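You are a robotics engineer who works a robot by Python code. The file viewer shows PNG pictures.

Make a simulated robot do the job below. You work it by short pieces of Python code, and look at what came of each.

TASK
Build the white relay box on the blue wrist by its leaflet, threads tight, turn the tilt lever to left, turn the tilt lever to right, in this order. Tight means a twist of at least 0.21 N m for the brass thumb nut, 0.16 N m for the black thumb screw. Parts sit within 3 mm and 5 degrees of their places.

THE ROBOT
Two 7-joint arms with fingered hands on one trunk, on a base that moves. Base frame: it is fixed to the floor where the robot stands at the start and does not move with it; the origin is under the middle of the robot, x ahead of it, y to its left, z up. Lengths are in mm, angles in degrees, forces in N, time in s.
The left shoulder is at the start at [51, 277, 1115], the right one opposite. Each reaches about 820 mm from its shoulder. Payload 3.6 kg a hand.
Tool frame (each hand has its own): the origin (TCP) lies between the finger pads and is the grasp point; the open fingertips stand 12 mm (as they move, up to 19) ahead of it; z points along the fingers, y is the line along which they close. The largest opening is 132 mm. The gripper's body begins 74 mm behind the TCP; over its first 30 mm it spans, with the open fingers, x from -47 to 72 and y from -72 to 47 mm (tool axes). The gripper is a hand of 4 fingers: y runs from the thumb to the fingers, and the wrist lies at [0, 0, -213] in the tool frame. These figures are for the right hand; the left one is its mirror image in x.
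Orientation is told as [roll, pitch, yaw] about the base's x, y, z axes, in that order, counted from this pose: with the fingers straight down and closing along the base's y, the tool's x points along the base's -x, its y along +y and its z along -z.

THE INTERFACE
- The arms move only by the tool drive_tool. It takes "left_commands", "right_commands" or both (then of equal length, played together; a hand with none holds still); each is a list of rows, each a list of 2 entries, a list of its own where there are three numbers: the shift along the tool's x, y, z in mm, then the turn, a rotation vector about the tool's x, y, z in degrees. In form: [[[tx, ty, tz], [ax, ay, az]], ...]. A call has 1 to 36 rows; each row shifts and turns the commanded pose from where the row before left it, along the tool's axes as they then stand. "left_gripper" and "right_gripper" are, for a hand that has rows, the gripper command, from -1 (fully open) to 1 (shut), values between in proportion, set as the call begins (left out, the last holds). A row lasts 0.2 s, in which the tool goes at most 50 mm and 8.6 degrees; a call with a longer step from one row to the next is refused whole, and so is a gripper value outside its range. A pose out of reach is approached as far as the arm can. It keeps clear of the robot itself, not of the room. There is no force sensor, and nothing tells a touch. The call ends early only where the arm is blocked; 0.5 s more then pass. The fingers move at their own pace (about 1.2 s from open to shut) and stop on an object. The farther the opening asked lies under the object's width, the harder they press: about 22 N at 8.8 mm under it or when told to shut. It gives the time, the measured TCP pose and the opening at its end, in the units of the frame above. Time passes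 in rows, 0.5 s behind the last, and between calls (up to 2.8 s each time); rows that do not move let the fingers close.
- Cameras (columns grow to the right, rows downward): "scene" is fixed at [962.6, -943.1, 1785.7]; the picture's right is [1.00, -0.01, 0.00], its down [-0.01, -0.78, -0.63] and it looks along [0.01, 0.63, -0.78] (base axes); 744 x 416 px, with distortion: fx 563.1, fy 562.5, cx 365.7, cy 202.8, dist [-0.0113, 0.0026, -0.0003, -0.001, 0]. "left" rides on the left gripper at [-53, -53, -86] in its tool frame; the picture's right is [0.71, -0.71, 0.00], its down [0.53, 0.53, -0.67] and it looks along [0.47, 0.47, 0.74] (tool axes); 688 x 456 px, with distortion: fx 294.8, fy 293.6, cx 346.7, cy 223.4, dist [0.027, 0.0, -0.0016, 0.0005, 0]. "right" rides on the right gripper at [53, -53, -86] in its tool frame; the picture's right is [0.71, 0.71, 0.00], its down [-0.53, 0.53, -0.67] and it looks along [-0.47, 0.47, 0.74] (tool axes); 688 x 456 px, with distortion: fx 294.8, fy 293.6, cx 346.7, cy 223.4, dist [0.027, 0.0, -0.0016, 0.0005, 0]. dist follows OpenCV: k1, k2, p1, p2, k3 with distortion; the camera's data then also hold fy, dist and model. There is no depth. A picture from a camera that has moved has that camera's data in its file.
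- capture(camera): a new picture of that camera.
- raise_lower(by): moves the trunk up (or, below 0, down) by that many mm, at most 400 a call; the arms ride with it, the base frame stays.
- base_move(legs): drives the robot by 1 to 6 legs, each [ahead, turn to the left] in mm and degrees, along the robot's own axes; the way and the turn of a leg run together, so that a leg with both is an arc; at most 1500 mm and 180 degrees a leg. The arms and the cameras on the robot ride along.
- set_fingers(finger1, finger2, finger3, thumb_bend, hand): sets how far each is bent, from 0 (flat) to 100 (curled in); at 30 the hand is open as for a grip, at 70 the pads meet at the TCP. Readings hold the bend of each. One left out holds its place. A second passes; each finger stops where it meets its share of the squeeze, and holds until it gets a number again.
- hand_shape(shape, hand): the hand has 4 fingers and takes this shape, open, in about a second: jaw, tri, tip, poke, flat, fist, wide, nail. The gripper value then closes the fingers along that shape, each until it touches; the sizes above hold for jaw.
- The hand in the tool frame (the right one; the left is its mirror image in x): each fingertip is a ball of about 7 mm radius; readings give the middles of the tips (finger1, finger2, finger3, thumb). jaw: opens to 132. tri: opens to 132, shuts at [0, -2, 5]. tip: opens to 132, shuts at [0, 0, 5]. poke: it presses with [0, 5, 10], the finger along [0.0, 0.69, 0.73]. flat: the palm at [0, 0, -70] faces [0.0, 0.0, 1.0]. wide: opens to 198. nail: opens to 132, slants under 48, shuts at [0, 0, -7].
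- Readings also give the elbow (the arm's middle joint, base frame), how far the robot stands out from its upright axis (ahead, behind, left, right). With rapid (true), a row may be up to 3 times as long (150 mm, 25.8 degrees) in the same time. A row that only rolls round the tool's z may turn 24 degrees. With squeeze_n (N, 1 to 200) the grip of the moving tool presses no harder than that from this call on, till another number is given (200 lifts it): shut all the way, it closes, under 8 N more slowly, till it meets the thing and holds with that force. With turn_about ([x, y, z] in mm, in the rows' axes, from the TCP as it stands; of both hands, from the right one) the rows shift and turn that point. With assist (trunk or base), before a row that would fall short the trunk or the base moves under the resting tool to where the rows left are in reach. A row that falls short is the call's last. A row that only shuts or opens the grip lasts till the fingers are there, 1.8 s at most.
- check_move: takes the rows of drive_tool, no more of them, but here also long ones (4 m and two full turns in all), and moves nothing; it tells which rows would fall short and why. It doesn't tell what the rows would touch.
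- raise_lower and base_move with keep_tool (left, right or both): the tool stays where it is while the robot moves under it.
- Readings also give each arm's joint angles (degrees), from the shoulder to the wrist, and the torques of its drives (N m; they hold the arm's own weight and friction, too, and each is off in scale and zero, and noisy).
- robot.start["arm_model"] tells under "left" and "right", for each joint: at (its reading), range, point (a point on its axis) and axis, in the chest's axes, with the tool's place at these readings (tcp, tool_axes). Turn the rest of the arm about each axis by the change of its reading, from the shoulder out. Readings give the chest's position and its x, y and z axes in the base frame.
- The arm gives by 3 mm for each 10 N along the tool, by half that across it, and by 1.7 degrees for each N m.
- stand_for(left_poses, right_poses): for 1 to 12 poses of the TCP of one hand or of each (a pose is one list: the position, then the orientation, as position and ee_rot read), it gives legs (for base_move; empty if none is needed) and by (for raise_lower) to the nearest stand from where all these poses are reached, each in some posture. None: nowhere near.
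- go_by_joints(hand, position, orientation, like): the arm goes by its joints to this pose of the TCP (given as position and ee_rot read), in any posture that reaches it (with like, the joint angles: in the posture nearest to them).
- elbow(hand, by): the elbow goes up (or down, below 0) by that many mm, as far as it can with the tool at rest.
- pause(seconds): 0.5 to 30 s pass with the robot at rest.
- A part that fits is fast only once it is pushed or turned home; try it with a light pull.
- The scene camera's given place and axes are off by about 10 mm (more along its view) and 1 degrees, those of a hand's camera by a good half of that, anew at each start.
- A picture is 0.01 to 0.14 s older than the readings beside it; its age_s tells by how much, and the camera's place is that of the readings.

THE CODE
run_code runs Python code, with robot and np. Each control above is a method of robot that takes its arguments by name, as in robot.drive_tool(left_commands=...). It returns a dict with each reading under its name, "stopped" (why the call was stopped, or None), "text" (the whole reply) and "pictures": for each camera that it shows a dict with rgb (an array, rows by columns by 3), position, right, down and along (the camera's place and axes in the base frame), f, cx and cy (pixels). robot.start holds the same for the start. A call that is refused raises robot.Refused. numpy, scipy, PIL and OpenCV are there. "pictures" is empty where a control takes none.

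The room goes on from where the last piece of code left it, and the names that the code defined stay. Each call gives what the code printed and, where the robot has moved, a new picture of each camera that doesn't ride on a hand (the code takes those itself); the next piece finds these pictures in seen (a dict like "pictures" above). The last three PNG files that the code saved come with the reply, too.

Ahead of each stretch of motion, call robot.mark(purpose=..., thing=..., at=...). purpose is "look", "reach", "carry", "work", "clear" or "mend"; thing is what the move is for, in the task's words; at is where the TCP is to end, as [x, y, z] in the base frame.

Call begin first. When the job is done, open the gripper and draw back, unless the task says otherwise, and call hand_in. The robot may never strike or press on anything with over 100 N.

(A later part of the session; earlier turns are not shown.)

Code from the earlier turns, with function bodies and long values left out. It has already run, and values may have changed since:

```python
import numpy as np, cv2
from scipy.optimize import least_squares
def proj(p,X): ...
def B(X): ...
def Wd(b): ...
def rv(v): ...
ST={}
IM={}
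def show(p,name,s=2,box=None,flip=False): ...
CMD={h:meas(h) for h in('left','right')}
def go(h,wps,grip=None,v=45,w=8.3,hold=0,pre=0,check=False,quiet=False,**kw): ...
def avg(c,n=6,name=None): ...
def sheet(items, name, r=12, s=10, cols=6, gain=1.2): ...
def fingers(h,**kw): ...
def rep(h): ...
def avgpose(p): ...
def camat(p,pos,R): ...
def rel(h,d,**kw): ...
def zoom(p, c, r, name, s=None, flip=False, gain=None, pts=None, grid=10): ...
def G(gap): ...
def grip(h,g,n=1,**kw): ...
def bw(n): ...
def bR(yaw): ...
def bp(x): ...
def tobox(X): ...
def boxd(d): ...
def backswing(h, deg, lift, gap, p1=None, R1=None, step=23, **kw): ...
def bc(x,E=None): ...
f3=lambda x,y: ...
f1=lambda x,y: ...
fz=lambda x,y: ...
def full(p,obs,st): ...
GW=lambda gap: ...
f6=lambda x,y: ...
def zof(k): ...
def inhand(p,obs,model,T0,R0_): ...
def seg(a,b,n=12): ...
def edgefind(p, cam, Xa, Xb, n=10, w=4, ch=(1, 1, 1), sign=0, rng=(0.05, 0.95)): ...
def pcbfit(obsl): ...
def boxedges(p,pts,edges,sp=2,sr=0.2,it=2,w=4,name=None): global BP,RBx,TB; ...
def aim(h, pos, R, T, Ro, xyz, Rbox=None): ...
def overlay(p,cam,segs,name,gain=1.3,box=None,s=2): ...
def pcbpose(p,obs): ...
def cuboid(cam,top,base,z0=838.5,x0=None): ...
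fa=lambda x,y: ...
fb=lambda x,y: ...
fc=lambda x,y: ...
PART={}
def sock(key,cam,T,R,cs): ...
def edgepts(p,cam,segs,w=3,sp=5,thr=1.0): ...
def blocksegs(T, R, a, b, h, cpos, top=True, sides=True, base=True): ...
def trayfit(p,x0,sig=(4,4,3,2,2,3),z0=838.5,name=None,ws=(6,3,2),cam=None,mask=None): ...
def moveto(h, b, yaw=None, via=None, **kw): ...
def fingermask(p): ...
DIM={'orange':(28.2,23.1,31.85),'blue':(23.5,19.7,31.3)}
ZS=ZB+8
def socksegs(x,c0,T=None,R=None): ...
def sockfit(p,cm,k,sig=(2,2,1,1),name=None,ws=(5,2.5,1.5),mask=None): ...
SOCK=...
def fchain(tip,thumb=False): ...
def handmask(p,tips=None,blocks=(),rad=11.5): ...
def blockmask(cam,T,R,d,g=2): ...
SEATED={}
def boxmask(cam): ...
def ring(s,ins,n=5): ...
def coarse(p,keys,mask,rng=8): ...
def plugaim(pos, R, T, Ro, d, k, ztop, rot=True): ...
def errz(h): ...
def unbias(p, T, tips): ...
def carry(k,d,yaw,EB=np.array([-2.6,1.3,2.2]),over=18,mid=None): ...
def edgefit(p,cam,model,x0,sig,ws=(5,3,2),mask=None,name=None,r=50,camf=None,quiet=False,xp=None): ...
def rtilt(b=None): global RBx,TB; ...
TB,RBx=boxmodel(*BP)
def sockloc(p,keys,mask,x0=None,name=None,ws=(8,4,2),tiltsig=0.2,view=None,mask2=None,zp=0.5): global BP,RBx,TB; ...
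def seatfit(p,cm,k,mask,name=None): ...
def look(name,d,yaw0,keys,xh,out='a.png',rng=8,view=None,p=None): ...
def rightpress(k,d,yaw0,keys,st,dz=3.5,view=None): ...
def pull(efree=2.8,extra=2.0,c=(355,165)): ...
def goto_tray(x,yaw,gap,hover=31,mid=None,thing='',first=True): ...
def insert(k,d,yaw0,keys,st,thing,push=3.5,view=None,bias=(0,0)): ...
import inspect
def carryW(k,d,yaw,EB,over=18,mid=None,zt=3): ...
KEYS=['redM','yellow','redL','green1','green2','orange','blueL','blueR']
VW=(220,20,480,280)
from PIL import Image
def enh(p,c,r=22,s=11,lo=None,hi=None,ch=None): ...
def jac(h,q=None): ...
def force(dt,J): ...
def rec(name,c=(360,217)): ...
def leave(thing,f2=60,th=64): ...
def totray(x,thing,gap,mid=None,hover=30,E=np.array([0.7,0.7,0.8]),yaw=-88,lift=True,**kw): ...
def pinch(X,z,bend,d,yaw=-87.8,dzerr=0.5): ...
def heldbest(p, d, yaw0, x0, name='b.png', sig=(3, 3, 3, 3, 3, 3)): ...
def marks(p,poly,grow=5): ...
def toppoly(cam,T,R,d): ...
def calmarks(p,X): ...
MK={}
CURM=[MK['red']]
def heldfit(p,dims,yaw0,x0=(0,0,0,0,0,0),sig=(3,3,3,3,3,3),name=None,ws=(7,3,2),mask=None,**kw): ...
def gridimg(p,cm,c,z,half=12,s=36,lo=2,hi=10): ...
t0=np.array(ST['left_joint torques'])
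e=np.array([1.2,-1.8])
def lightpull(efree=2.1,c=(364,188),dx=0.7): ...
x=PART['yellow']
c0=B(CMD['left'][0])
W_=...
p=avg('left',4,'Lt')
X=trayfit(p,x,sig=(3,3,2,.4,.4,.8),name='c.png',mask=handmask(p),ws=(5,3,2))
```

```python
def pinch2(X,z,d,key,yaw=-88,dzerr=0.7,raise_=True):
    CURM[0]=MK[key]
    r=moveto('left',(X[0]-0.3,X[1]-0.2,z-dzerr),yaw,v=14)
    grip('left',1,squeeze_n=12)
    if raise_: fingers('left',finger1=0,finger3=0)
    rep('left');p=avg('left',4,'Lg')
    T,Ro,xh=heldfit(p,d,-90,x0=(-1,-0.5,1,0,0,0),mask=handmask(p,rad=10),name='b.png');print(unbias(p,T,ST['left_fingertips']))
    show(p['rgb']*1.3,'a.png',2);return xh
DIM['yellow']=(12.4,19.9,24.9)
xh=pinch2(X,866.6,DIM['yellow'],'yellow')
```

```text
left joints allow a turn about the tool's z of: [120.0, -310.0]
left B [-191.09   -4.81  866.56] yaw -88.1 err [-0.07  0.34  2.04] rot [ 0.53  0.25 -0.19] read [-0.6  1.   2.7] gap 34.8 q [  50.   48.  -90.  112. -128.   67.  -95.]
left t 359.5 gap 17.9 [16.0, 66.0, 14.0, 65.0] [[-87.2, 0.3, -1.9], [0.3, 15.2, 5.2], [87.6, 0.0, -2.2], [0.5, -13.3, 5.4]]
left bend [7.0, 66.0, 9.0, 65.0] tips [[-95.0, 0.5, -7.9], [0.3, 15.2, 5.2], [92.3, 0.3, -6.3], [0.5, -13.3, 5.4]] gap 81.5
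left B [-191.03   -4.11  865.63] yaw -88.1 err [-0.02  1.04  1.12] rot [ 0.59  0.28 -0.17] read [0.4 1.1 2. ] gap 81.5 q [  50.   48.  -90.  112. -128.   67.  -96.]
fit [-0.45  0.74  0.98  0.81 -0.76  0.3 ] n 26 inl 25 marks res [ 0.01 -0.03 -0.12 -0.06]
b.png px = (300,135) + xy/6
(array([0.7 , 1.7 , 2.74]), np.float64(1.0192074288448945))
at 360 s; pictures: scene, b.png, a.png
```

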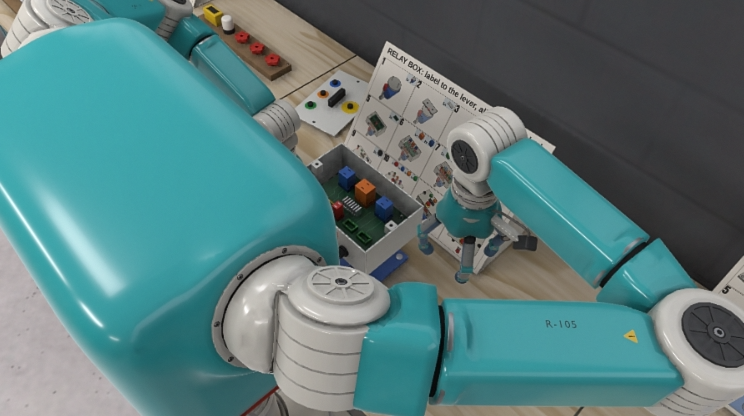

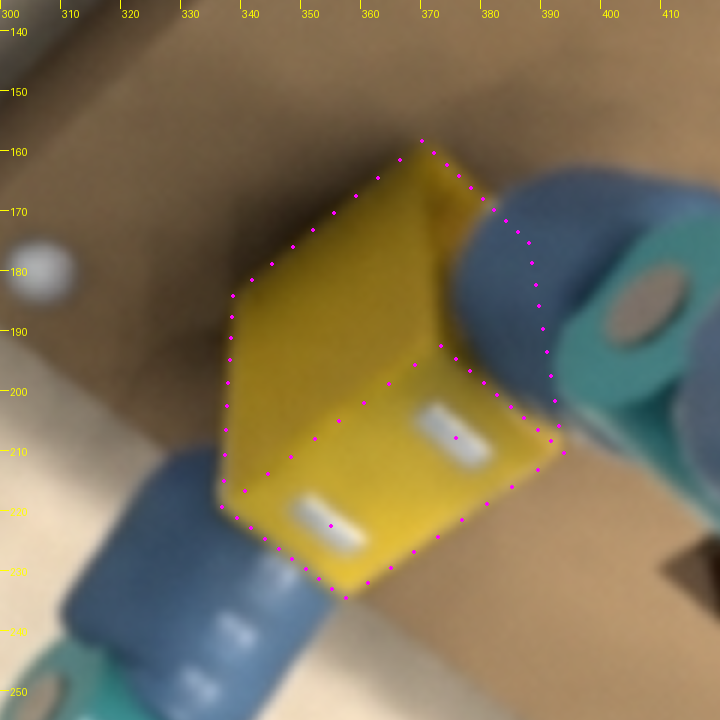

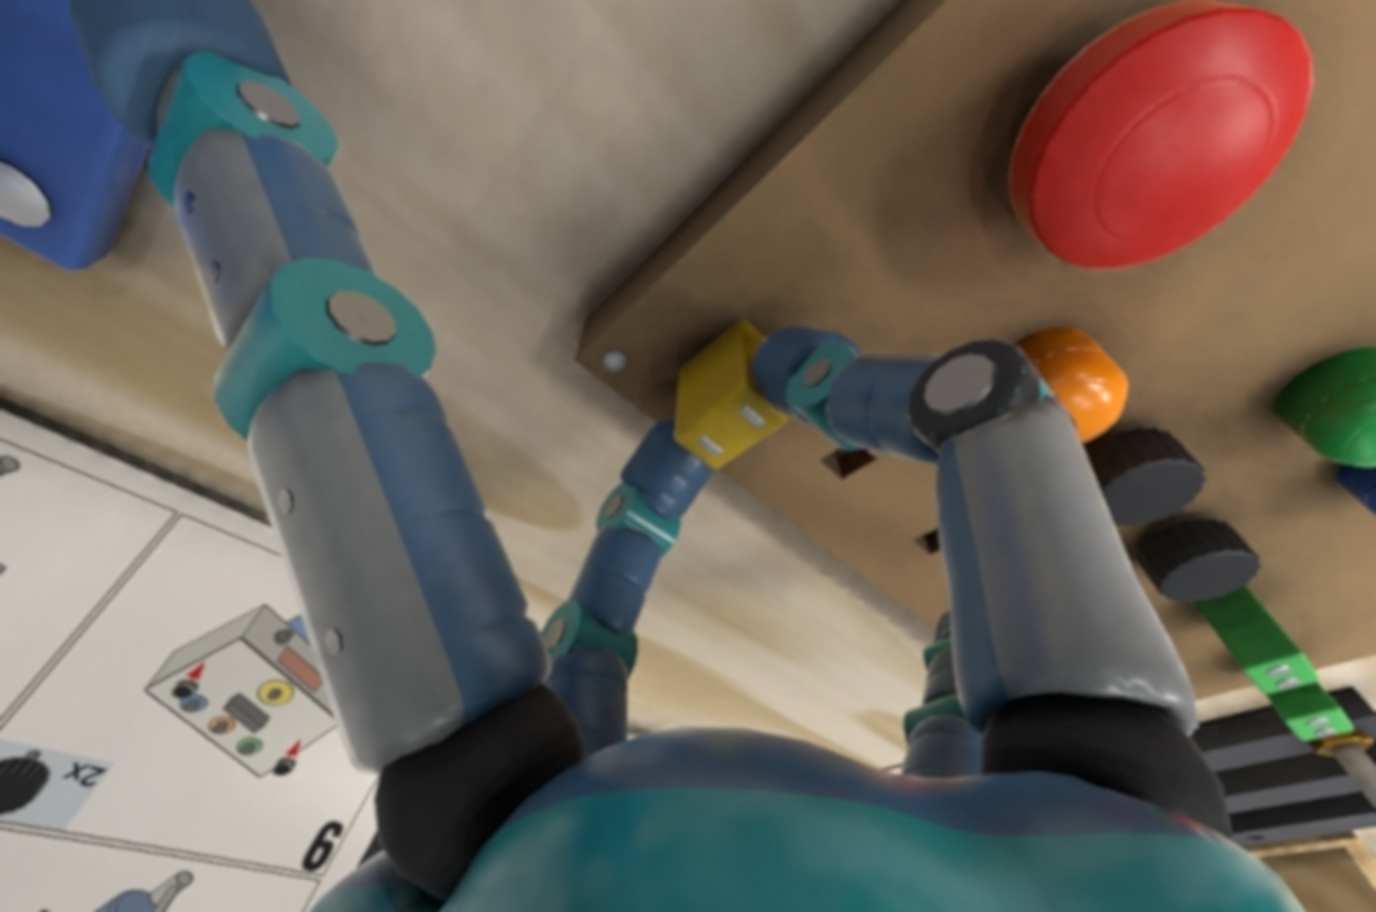

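```python
robot.mark(purpose='carry',thing='yellow plug',at=[float(v) for v in bw([*SOCK['yellow'][:2],ZS+25+3])])
W_=carryW('yellow',DIM['yellow'],-90,np.array([0.2,0.6,2.0]),mid=[((-208,-3,902),-88,26),((-230,0,932),-88,38),((-240,10,990),-88),((-230,14,1062),-88)])
W_=W_[:-4]+[((-165,6,1093),bR(-90)),((-75,-12,1094),bR(-90))]+W_[-2:]
r=go('left',W_)
print(ST['left_bend'],ST['left_fingertips'])
rtilt();p=avg('left',4,'Lh');show(p['rgb']*1.5,'c.png',2)
st=look('Lh',DIM['yellow'],-90,KEYS,xh,p=p,view=(170,0,530,330))
```

```text
left joints allow a turn about the tool's z of: [100.0, -250.0]
left B [ -33.06  -18.95 1042.67] yaw -88.2 err [1.89 0.09 1.37] rot [ 0.26 -0.21 -0.09] read [1.7 0.2 1.6] gap 82.6 q [  76.   30.  -83.  120. -105.   83.  -72.]
[6.0, 66.0, 9.0, 65.0] [[-95.7, 0.6, -9.6], [0.3, 15.2, 5.2], [93.2, -0.4, -5.8], [0.5, -13.3, 5.4]]
right cam: tilt -0.20 match 0.94 res [ 0.1 -0. ]
fit [-1.53  0.05 -0.54  0.54  0.5  -0.49] n 27 inl 27 marks res [ 0.09 -0.18 -0.28  0.1 ]
b.png px = (300,135) + xy/6
held [0.44 1.7  2.48] scale 1.034
coarse [ 1.36 -1.41  0.02 -0.  ]
fit [-1.63 -0.74  0.59  0.08 -0.15  0.28  0.02] n 111 inl 111 rms 0.31
tilt -0.18 hand shift [-0.54 -1.71  0.59] hand in box [-33.59 -33.05   6.46]
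plug tip in box [-34.16 -31.41 -28.91] top [-34.02 -31.34   3.99] (seated -14.5) axes [-0.13  0.24  0.68]
at 364 s; pictures: scene, c.png, b.png, a.png
```

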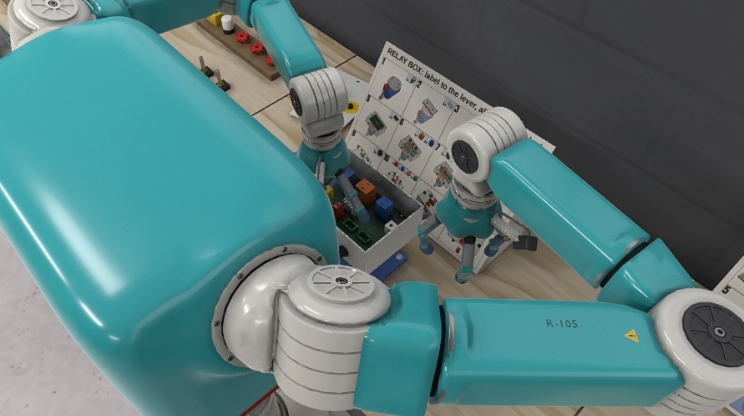

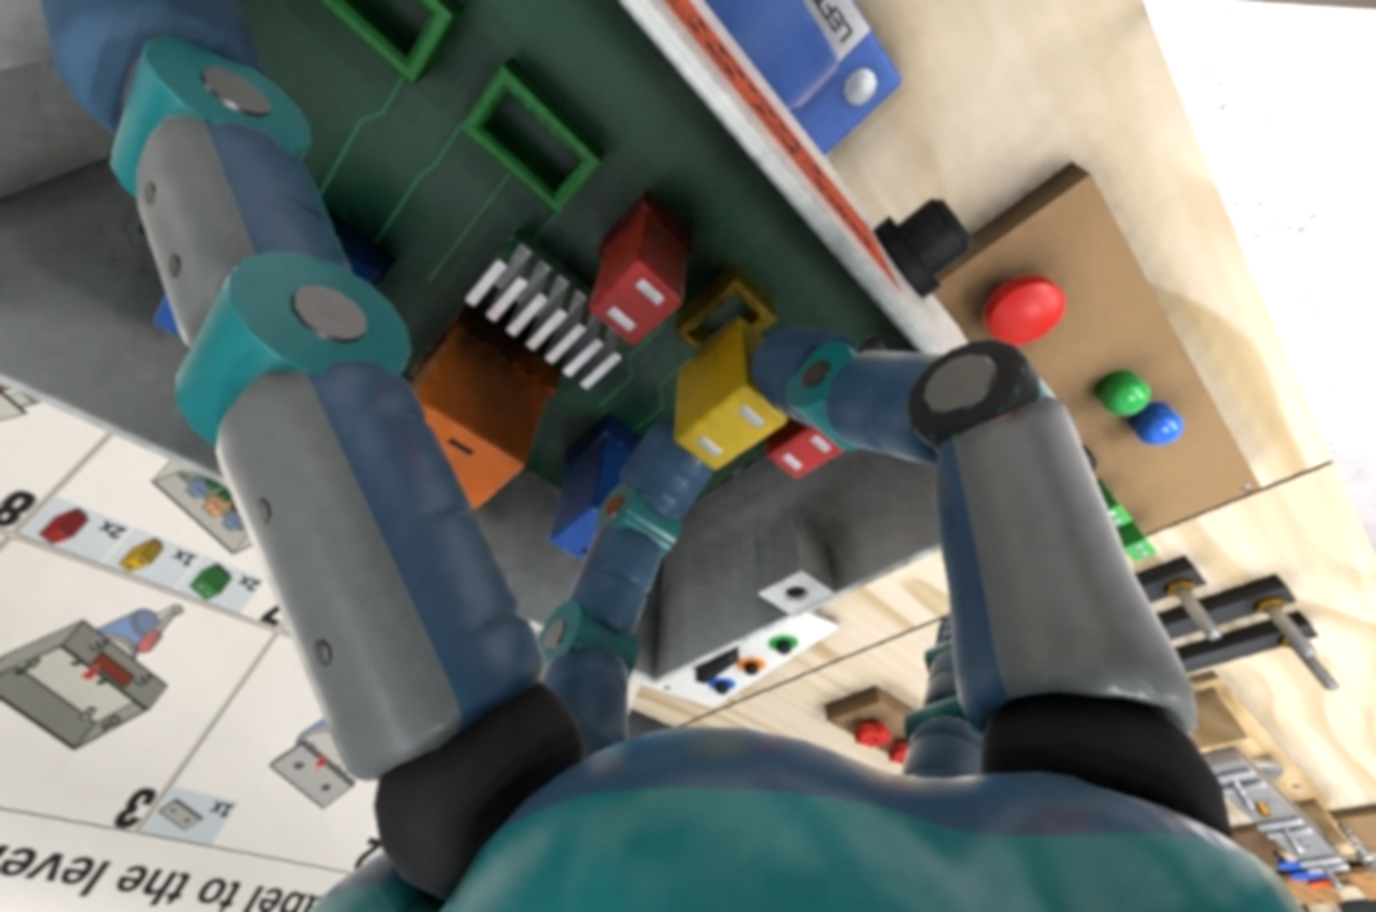

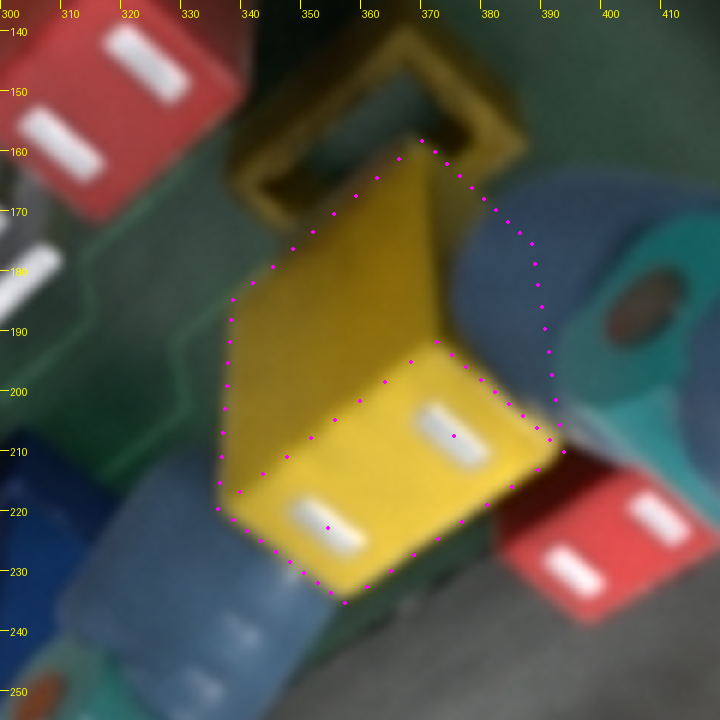

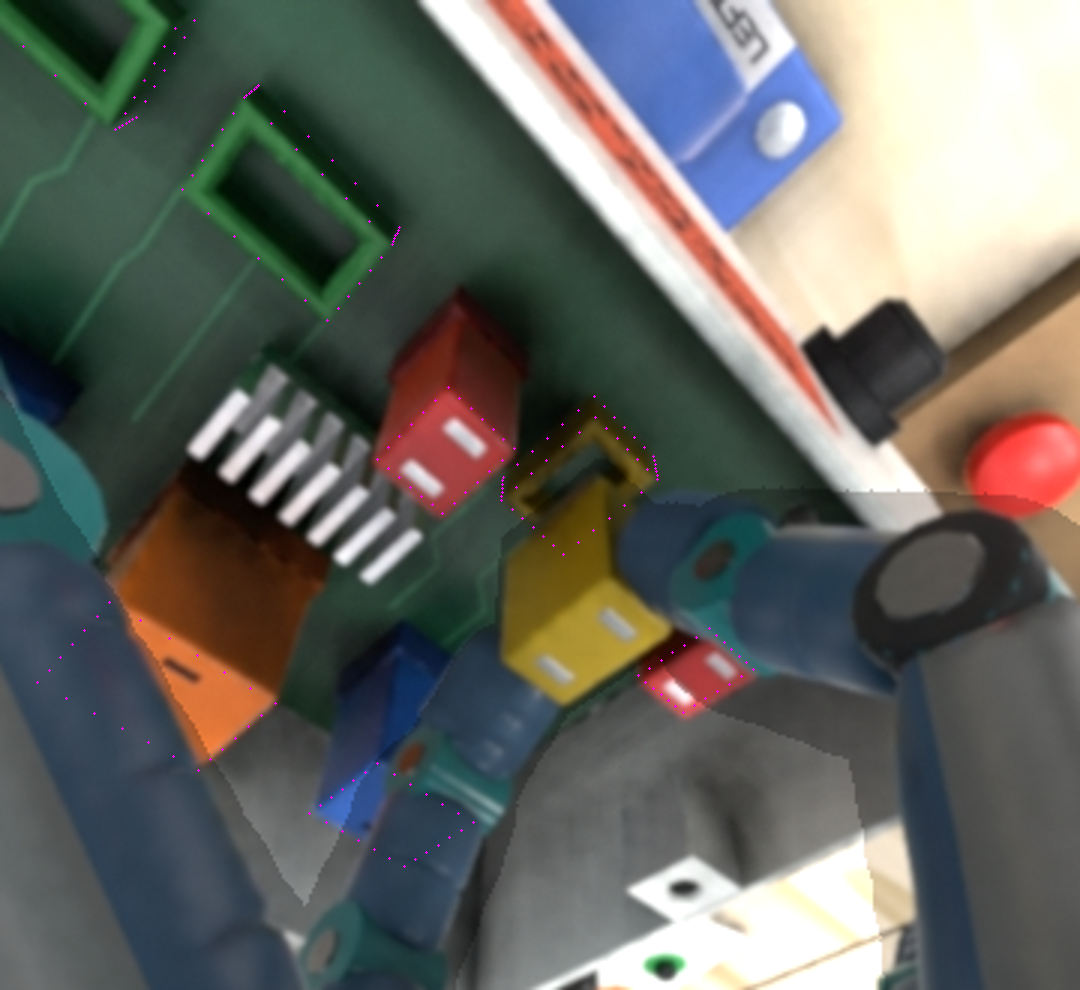

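```python
_ins=inspect.getsource(insert).replace("t0=np.array(ST['left_joint torques'])","t0=np.array(ST['left_joint torques']);globals()['t0']=t0").replace("print('torque change',np.array(ST['left_joint torques'])-t0)","print('force',force(np.array(ST['left_joint torques'])-t0,jac('left')).round(1))")
exec(_ins)
st=insert('yellow',DIM['yellow'],-90,KEYS,st,'yellow plug',push=5.2,view=VW,bias=(0,0.2))
print(ST['left_fingertips'])
Image.fromarray(np.hstack([enh(IM[k],(364,165),r=28,s=9,lo=2,hi=12) for k in('Lj3','Lj')])).save('c.png')
```

```text
left joints allow a turn about the tool's z of: [100.0, -260.0]
left B [ -35.22  -19.15 1035.55] yaw -88.7 err [ 0.45 -0.81  1.75] rot [0.07 0.01 0.09] read [ 0.3 -1.3  1.8] gap 82.6 q [  75.   30.  -84.  120. -106.   83.  -73.]
right cam: tilt -0.20 match 0.96 res [ 0.2 -0. ]
fit [-1.88 -0.25 -1.08  0.96  0.14 -0.97] n 23 inl 23 marks res [ 0.06 -0.24 -0.3   0.09]
b.png px = (299,140) + xy/6
held [0.44 1.7  2.48] scale 1.040
coarse [ 1.24 -0.7   0.72 -0.  ]
fit [-0.94  0.35 -0.67  0.17 -0.02  0.46 -0.03] n 111 inl 109 rms 0.34
tilt -0.23 hand shift [-0.89 -0.46 -0.67] hand in box [-35.96 -31.92  -1.87]
plug tip in box [-36.43 -30.56 -37.24] top [-36.39 -30.21  -4.34] (seated -14.5) axes [-0.62  0.06  0.83]
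offset [ 1.71 -0.16]
left joints allow a turn about the tool's z of: [100.0, -260.0]
left B [ -33.94  -18.11 1024.55] yaw -88.7 err [0.29 0.32 6.11] rot [ 0.2  -0.11  0.  ] read [0.2 0.6 6.2] gap 82.6 q [  74.   29.  -85.  119. -108.   82.  -74.]
force [ -0.1   1.1 -10.9]
right cam: tilt -0.19 match 0.95 res [ 0.4 -0. ]
fit [-2.06 -0.49 -2.45  1.    2.82 -0.79] n 26 inl 26 marks res [ 0.06 -0.14 -0.16  0.19]
b.png px = (303,140) + xy/6
held [-0.05  1.2   0.6 ] scale 1.035
coarse [ 1.26 -0.72 -0.7   0.  ]
fit [-0.89 -0.69  0.09  0.28 -0.33 -0.16  0.02] n 106 inl 98 rms 0.32
tilt -0.17 hand shift [-0.09 -1.12  0.09] hand in box [-34.06 -31.61 -12.16]
plug tip in box [-35.38 -30.53 -45.61] top [-33.99 -30.4  -12.74] (seated -14.5) axes [-0.23  2.43 -0.03]
[[-95.7, 0.6, -9.6], [0.3, 14.2, 3.8], [93.2, -0.4, -5.8], [0.5, -13.3, 5.4]]
at 367 s; pictures: scene, b.png, a.png, c.png
```

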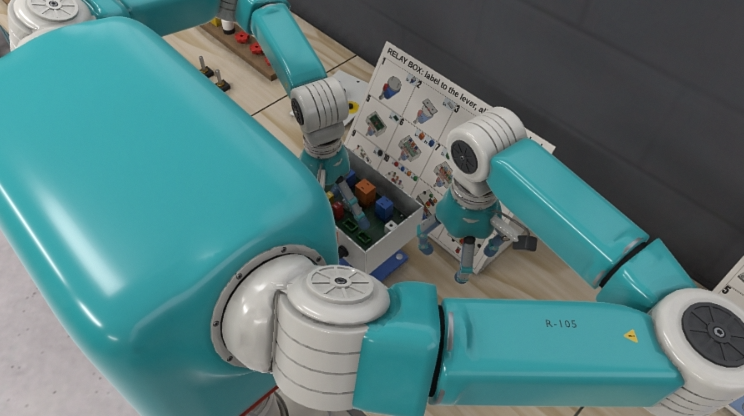

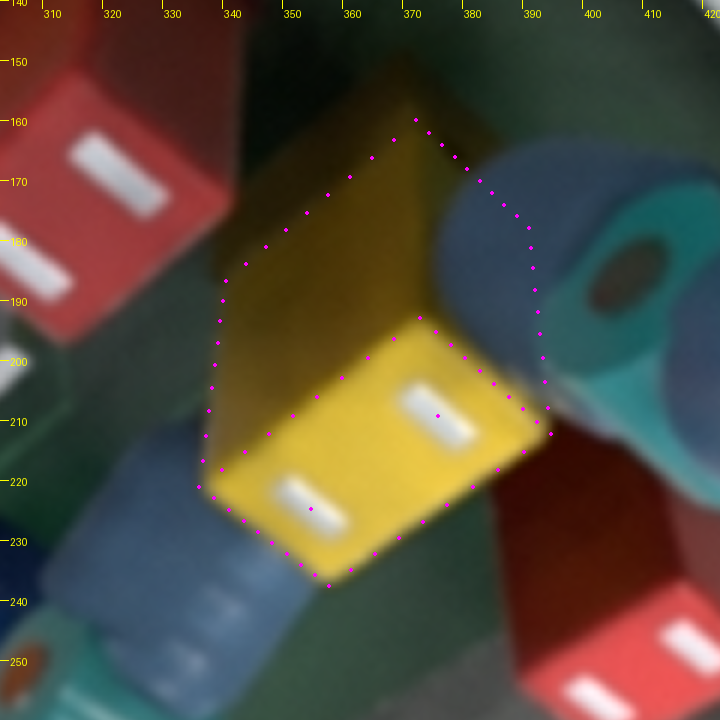

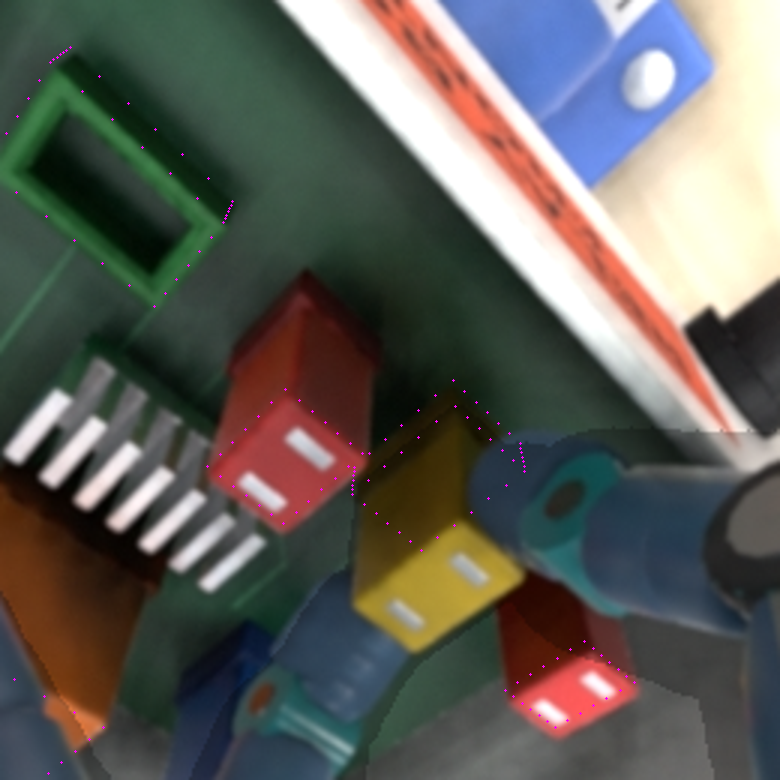

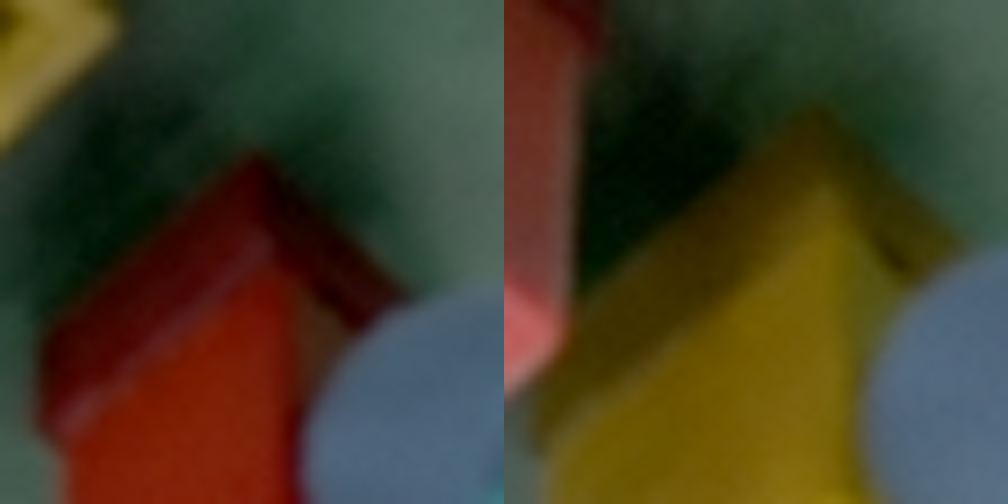

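```python
r=rel('left',boxd([-1.0,0,-2.2]),v=3)
print('force',force(np.array(ST['left_joint torques'])-t0,jac('left')).round(1))
st=look('Lj4',DIM['yellow'],-90,KEYS,st[4],rng=5,view=VW)
pa,pb=lightpull(dx=0.5)
Image.fromarray(np.hstack([enh(IM[k],(364,165),r=26,s=9,lo=1,hi=10) for k in('Lj','Lpa','Lpb')])).save('c.png')
```

```text
left joints allow a turn about the tool's z of: [100.0, -260.0]
left B [ -33.17  -17.33 1021.2 ] yaw -88.7 err [2.05 1.12 4.96] rot [ 0.12 -0.09  0.  ] read [1.8 1.2 5.4] gap 82.1 q [  74.   29.  -85.  118. -108.   82.  -74.]
force [ -0.2  -0.9 -13.1]
right cam: tilt -0.21 match 0.96 res [ 0.2 -0. ]
fit [-1.49 -0.16 -4.7   1.85  0.09 -1.28] n 23 inl 23 marks res [ 0.09 -0.01 -0.12 -0.05]
b.png px = (302,138) + xy/6
held [-0.52  0.65 -3.28] scale 1.016
coarse [ 1.2  -0.69  0.71 -2.  ]
fit [-1.58  0.42 -1.75  0.11 -0.12  0.19  0.09] n 108 inl 106 rms 0.34
tilt -0.12 hand shift [-1.37 -0.89 -1.75] hand in box [-34.66 -30.58 -17.38]
plug tip in box [-33.98 -30.79 -46.97] top [-34.15 -29.96 -14.08] (seated -14.5) axes [-1.44 -0.29  0.78]
left joints allow a turn about the tool's z of: [100.0, -260.0]
left B [ -34.67  -17.86 1022.36] yaw -88.6 err [0.07 0.59 0.09] rot [0.06 0.08 0.11] read [-0.3  0.2  1. ] gap 82.2 q [  74.   29.  -85.  119. -108.   82.  -74.]
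err z 0.6 force [ 0.6 -0.   3.2]
at 368 s; pictures: scene, a.png, b.png, c.png
```

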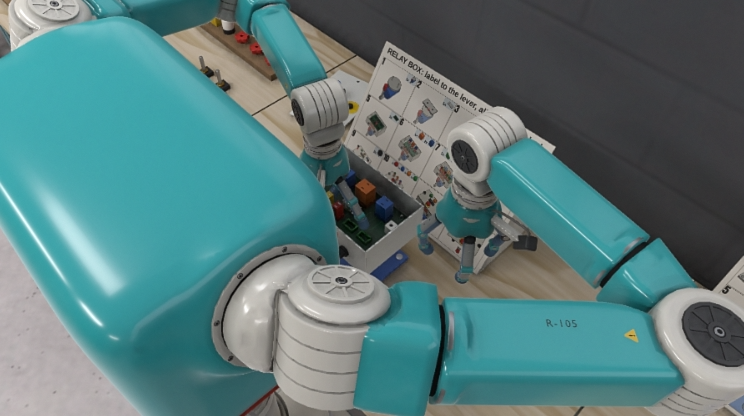

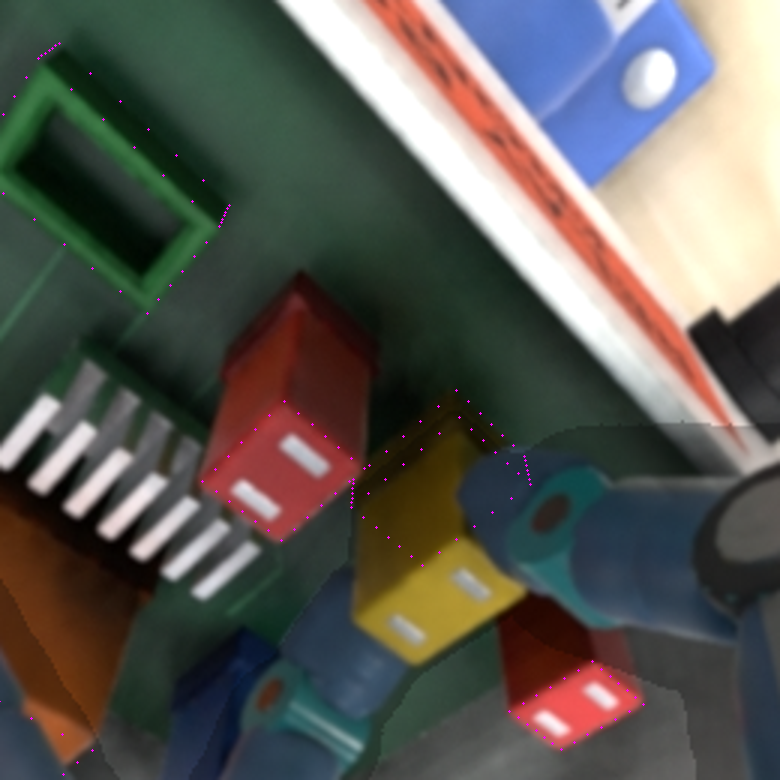

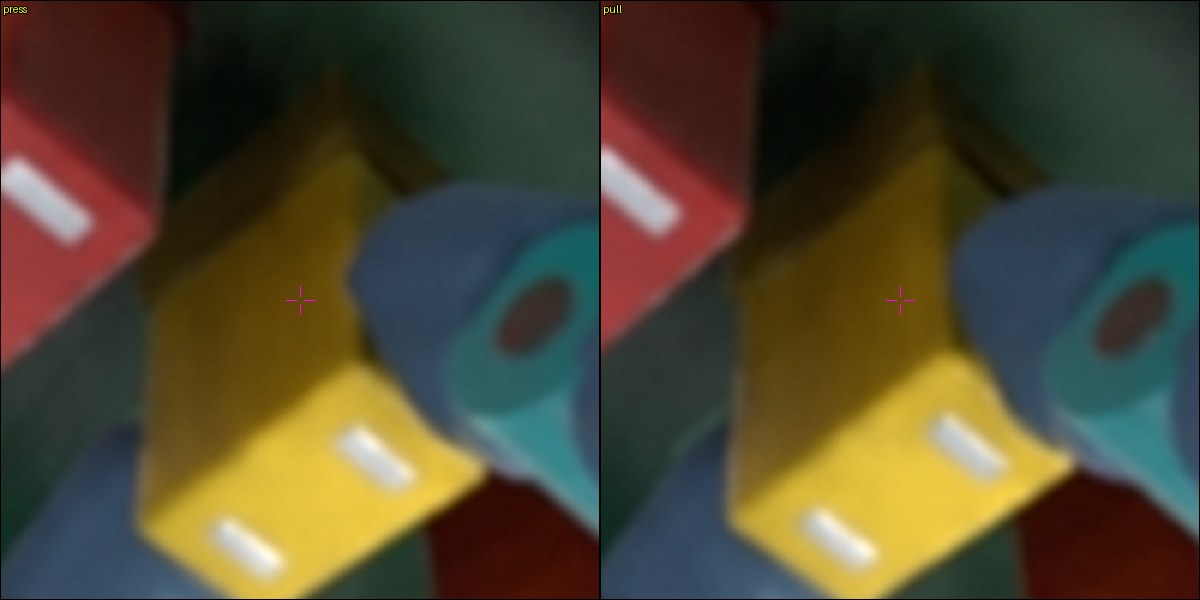

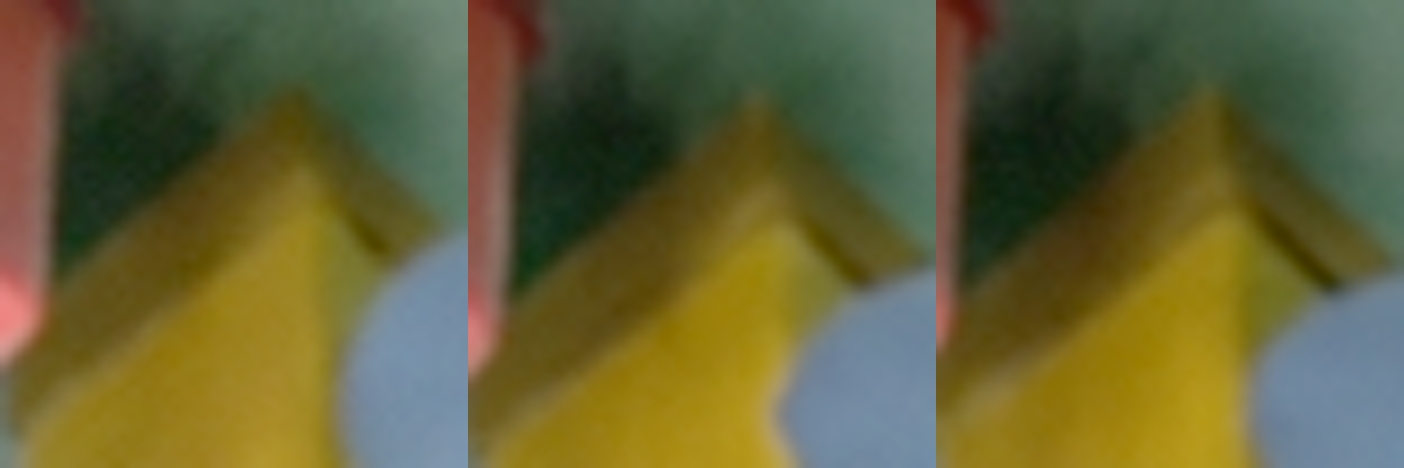

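```python
print(ST['left_fingertips'],ST['left_bend'])
c0=leave('yellow plug',f2=57,th=63.5)
r=go('left',[(c0+boxd([0,1.5,5]),None,5),(c0+boxd([0,2,20]),None,15)])
rtilt();p=avg('left',12,'Lm');print(ST['left_fingertips'],ST['left_bend'])
SEATED['yellow']=DIM['yellow']
def platecheck(p,keys,ks,rng=5,view=VW):
    mk2=handmask(p);mk=mk2|boxmask(camat(p,*avgpose(p)))
    K=[k for k in keys if k not in ks]
    pos,R=sockloc(p,K,mk,x0=coarse(p,K,mk,rng),ws=(4,2,1.5),name='a.png',view=view,mask2=mk2);return camat(p,pos,R),mk2
cm,mk2=platecheck(p,KEYS,['yellow','redL','redM'],view=(170,0,530,330))
Image.fromarray(np.hstack([enh(p,(345,165),r=60,s=8,lo=1,hi=12)])).save('c.png')
```

```text
[[-95.6, -0.1, -10.0], [0.0, 11.9, 3.1], [95.9, -0.5, -9.0], [0.0, -11.3, 3.4]] [7.0, 68.0, 5.0, 65.0]
left bend [7.0, 60.0, 0.0, 63.0] tips [[-95.6, -0.1, -10.0], [-0.3, 25.0, 3.2], [98.9, -0.1, -11.8], [0.5, -16.7, 5.3]] gap 83.3
left joints allow a turn about the tool's z of: [100.0, -260.0]
left B [ -34.14  -16.39 1044.26] yaw -88.7 err [0.7  0.05 1.99] rot [ 0.09 -0.06  0.08] read [ 0.4 -0.4  1.9] gap 83.0 q [  76.   30.  -83.  120. -105.   83.  -74.]
right cam: tilt -0.19 match 0.96 res [ 0.5 -0. ]
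[[-95.6, -0.1, -10.0], [-0.1, 29.7, 4.6], [102.6, 0.1, -14.8], [-0.2, -18.2, 5.3]] [7.0, 56.0, 0.0, 63.0]
coarse [ 1.43 -0.69  0.71 -2.  ]
fit [-0.89 -0.06  0.61 -0.1  -0.08 -0.09  0.07] n 73 inl 73 rms 0.20
tilt -0.12 hand shift [-0.55 -0.7   0.61] hand in box [-34.72 -29.45   8.04]
at 370 s; pictures: scene, a.png, c.png
```

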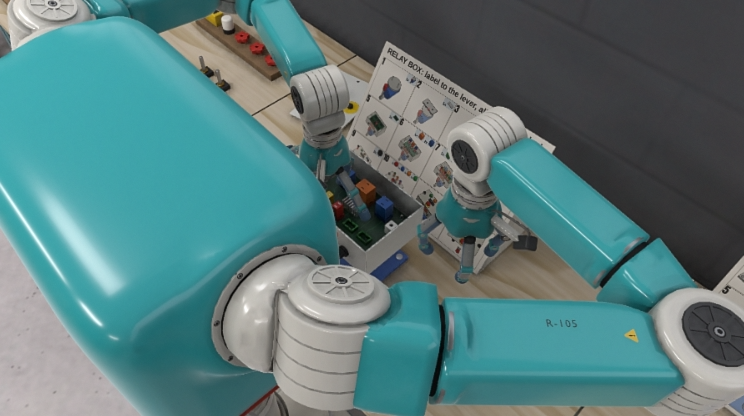

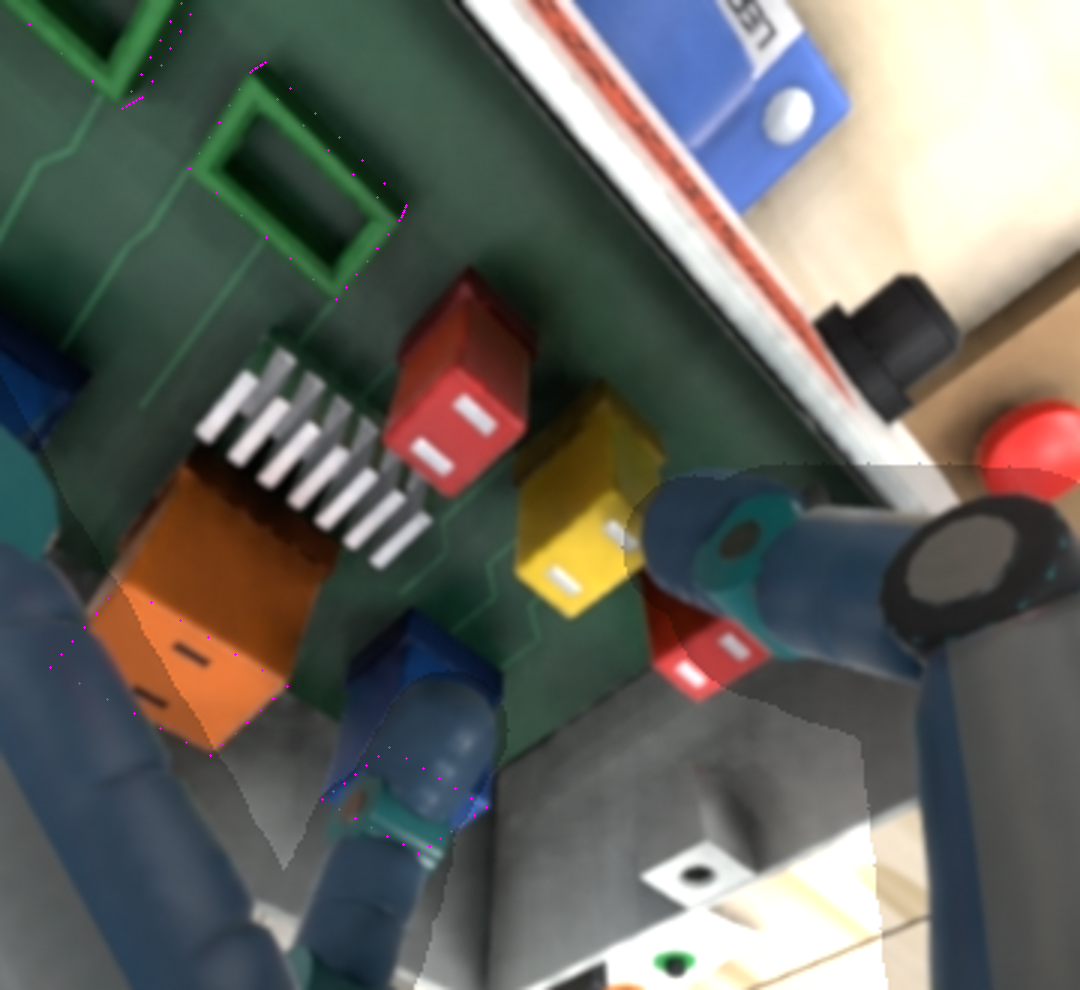

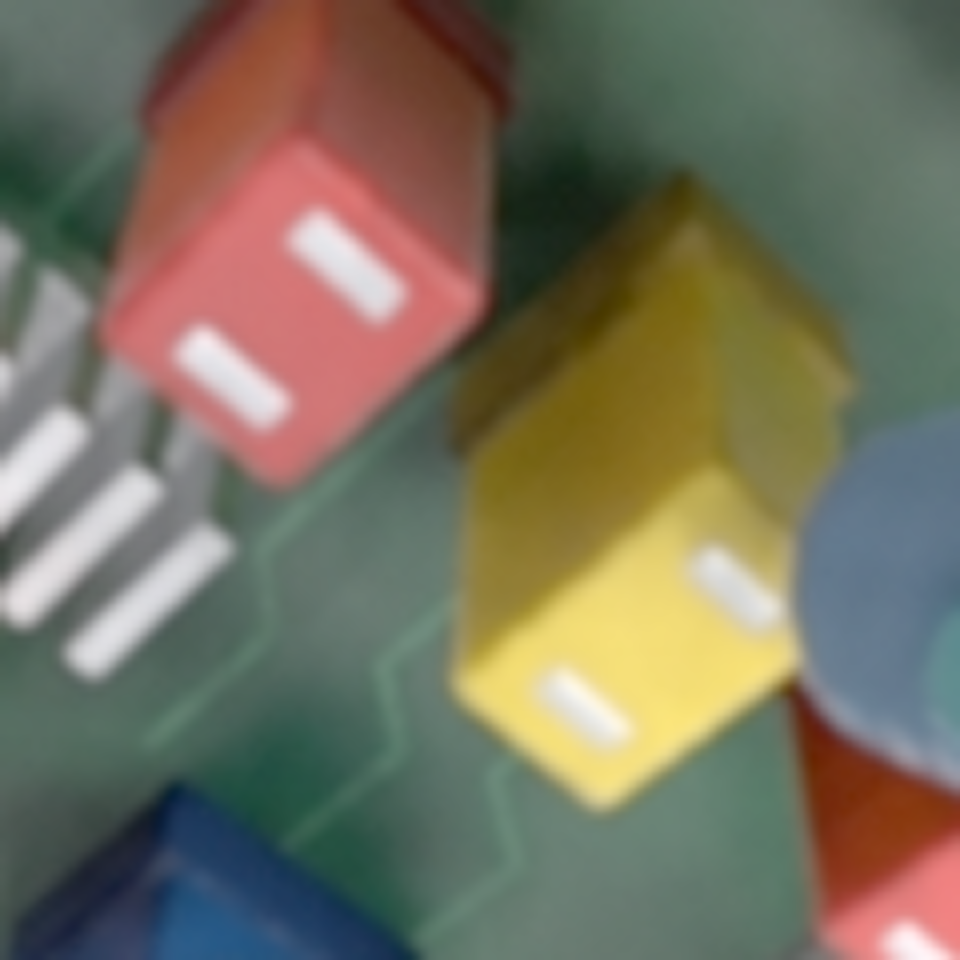

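```python
def plugfit(p,cm,k,key,mask,name=None,sc=1.02,quiet=False):
    s=SOCK[k];d=np.array(DIM[key])*sc;c0=np.array(cm['position']);M=MK[key]*sc
    def pose(x):
        R=RBx@rv(np.radians(x[3:6]));return bw([s[0]+x[0],s[1]+x[1],ZS+x[2]-4])+R[:,2]*(d[2]+4),R
    x=np.zeros(6);sg=np.array([.15,.15,3,2,2,1.5])
    U,mm=marks(p,toppoly(cm,*pose(x),d),grow=3)
    def pm(x): T,R=pose(x);return proj(cm,np.array([T+R@[m[0],m[1],0] for m in M]))
    if np.linalg.norm(pm(x)-U)>np.linalg.norm(pm(x)-U[::-1]):U=U[::-1]
    for w in (3,2,1.5):
        E=[e for e in edgepts(p,cm,blocksegs(*pose(x),*d,c0),w) if not (mask|mm)[int(e[2][1]+.5),int(e[2][0]+.5)]]
        si=np.array([e[0] for e in E]);tt=np.array([e[1] for e in E])[:,None];V=np.array([e[2] for e in E]);N=np.array([e[3] for e in E]);wt=np.array([e[4] for e in E])
        def res(x):
            S=np.array(blocksegs(*pose(x),*d,c0));return ((proj(cm,S[si,0]*(1-tt)+S[si,1]*tt)-V)*N).sum(1)
        def f(x):
            r_=res(x)/0.9;return np.r_[wt*np.sign(r_)*np.sqrt(np.log1p(r_**2/0.8)*0.8),(pm(x)-U).ravel()/0.4,x/sg]
        x=least_squares(f,x).x
    print(k,'dx dy dz lean',x.round(2),'top',tobox(pose(x)[0]),'n',len(E),'marks',(pm(x)-U).ravel().round(2))
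    if name: zoom(p,V.mean(0),50,name,s=8,pts=np.concatenate([proj(cm,seg(a,b,10)) for a,b in blocksegs(*pose(x),*d,c0)]+[pm(x)]))
    return x
mk=handmask(p,rad=10)
plugfit(p,cm,'yellow','yellow',mk,'a.png');plugfit(p,cm,'redM','red',mk,'b.png');plugfit(p,cm,'redL','red',mk)
b=avg('right',8);show(b['rgb']*1.5,'c.png',10,(300,255,410,345),flip=True)
```

```text
yellow dx dy dz lean [ 0.03  0.01  1.78 -0.64  0.82  0.  ] top [-34.25 -30.46 -12.23] n 28 marks [-0.13 -0.05 -0.    0.25]
a.png px = (311,128) + xy/8
redM dx dy dz lean [ 0.   -0.02  1.07 -0.34  0.52 -0.37] top [ -6.23 -30.75 -12.84] n 20 marks [ 0.27 -0.09  0.01  0.  ]
b.png px = (278,73) + xy/8
redL dx dy dz lean [-0.03 -0.03  1.55  0.02 -0.43 -0.25] top [-63.3  -30.73 -12.35] n 14 marks [ 0.05 -0.08 -0.05  0.14]
at 370 s; pictures: a.png, b.png, c.png
```

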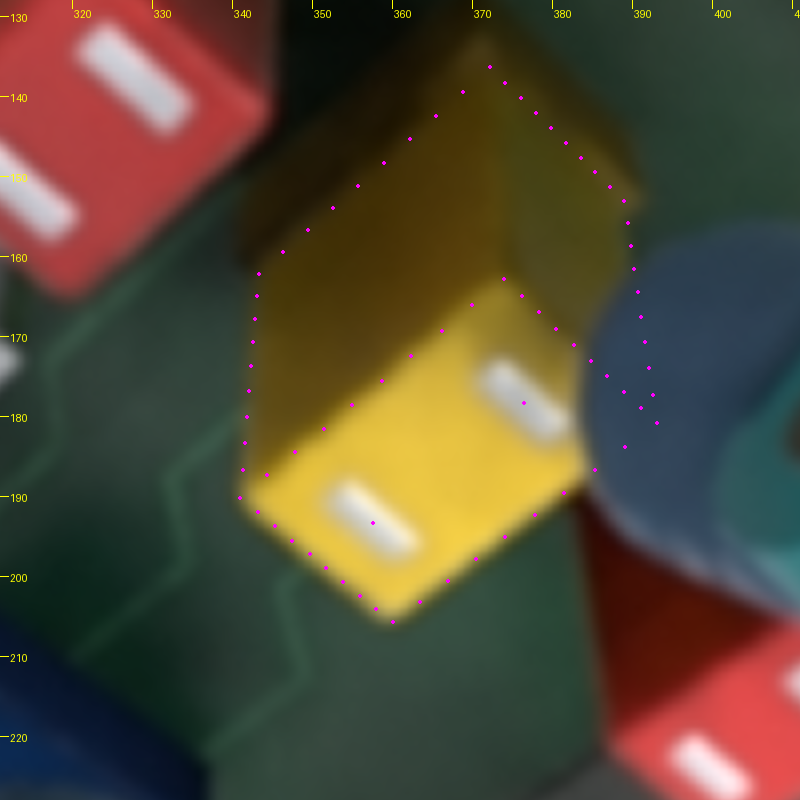

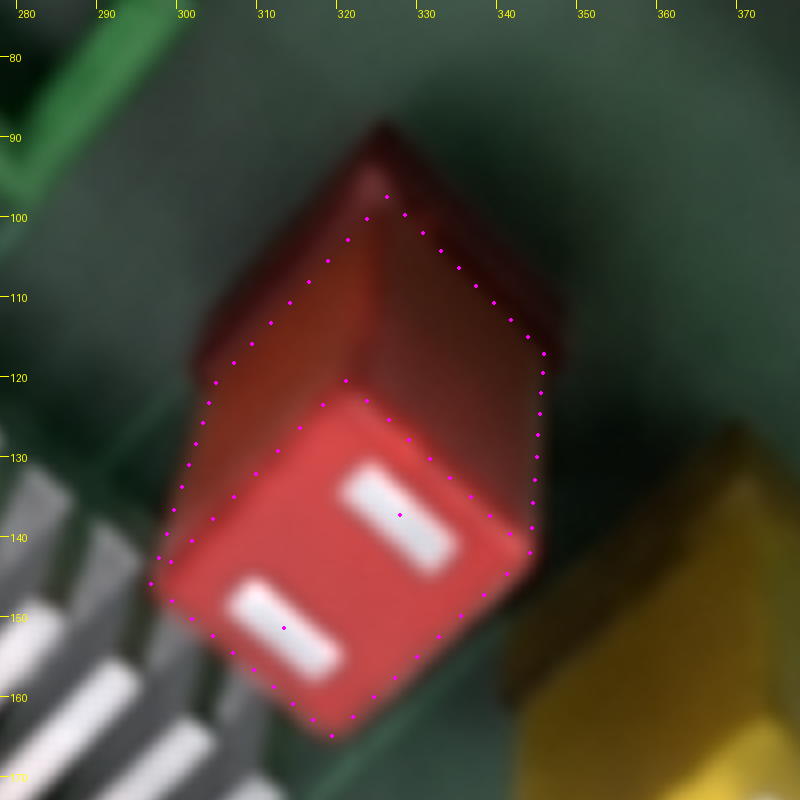

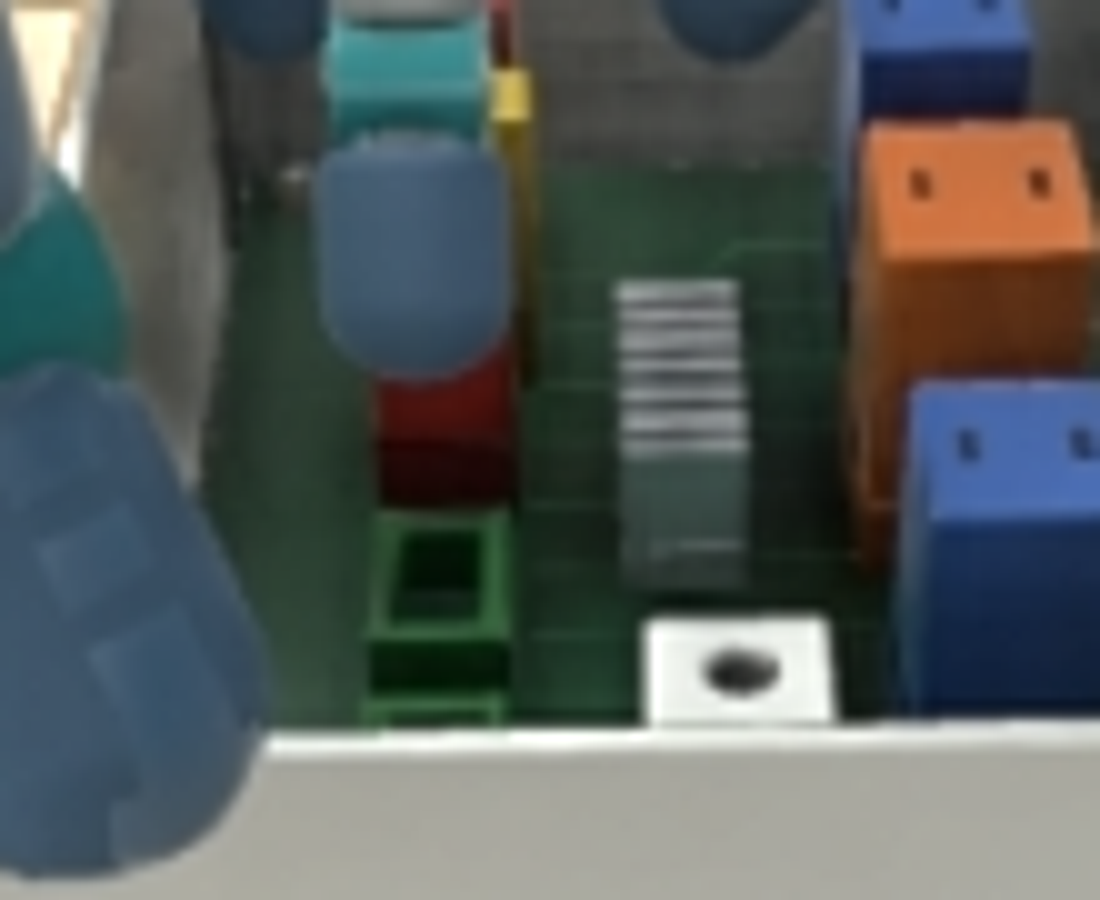

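```python
robot.mark(purpose='work',thing='yellow plug',at=[float(v) for v in bw([*SOCK['yellow'][:2],0])])
fingers('left',finger2=70,thumb_bend=70)
t0=np.array(ST['left_joint torques']);c0=B(CMD['left'][0])
r=go('left',[(c0+boxd([0,-1.2,-6]),None,6),(c0+boxd([-0.8,-1.2,-15.5]),None,3.5)])
print('force',force(np.array(ST['left_joint torques'])-t0,jac('left')).round(1),ST['left_fingertips'],ST['left_bend']);rtilt()
p=avg('left',8,'Lq');show(p['rgb']*1.6,'a.png',5,(270,70,450,250))
b=avg('right',8);show(b['rgb']*1.5,'c.png',8,(270,235,410,355),flip=True)
```

```text
left bend [7.0, 61.0, 0.0, 70.0] tips [[-95.6, -0.1, -10.0], [-0.2, 19.5, 7.8], [102.6, 0.1, -14.8], [0.0, -7.0, 5.0]] gap 82.0
left joints allow a turn about the tool's z of: [100.0, -260.0]
left B [ -33.95  -15.96 1039.18] yaw -88.6 err [ 1.63  1.7  12.41] rot [ 0.54 -0.15  0.16] read [ 2.3  2.6 12.3] gap 81.6 q [  76.   30.  -84.  120. -106.   83.  -74.]
force [  2.   -2.2 -27.3] [[-94.4, 0.0, -9.6], [0.6, 9.3, 5.8], [102.6, 0.1, -14.8], [0.1, -5.9, 5.1]] [7.0, 68.0, 0.0, 70.0]
right cam: tilt -0.14 match 0.96 res [ 0.8 -0. ]
at 373 s; pictures: scene, a.png, c.png
```

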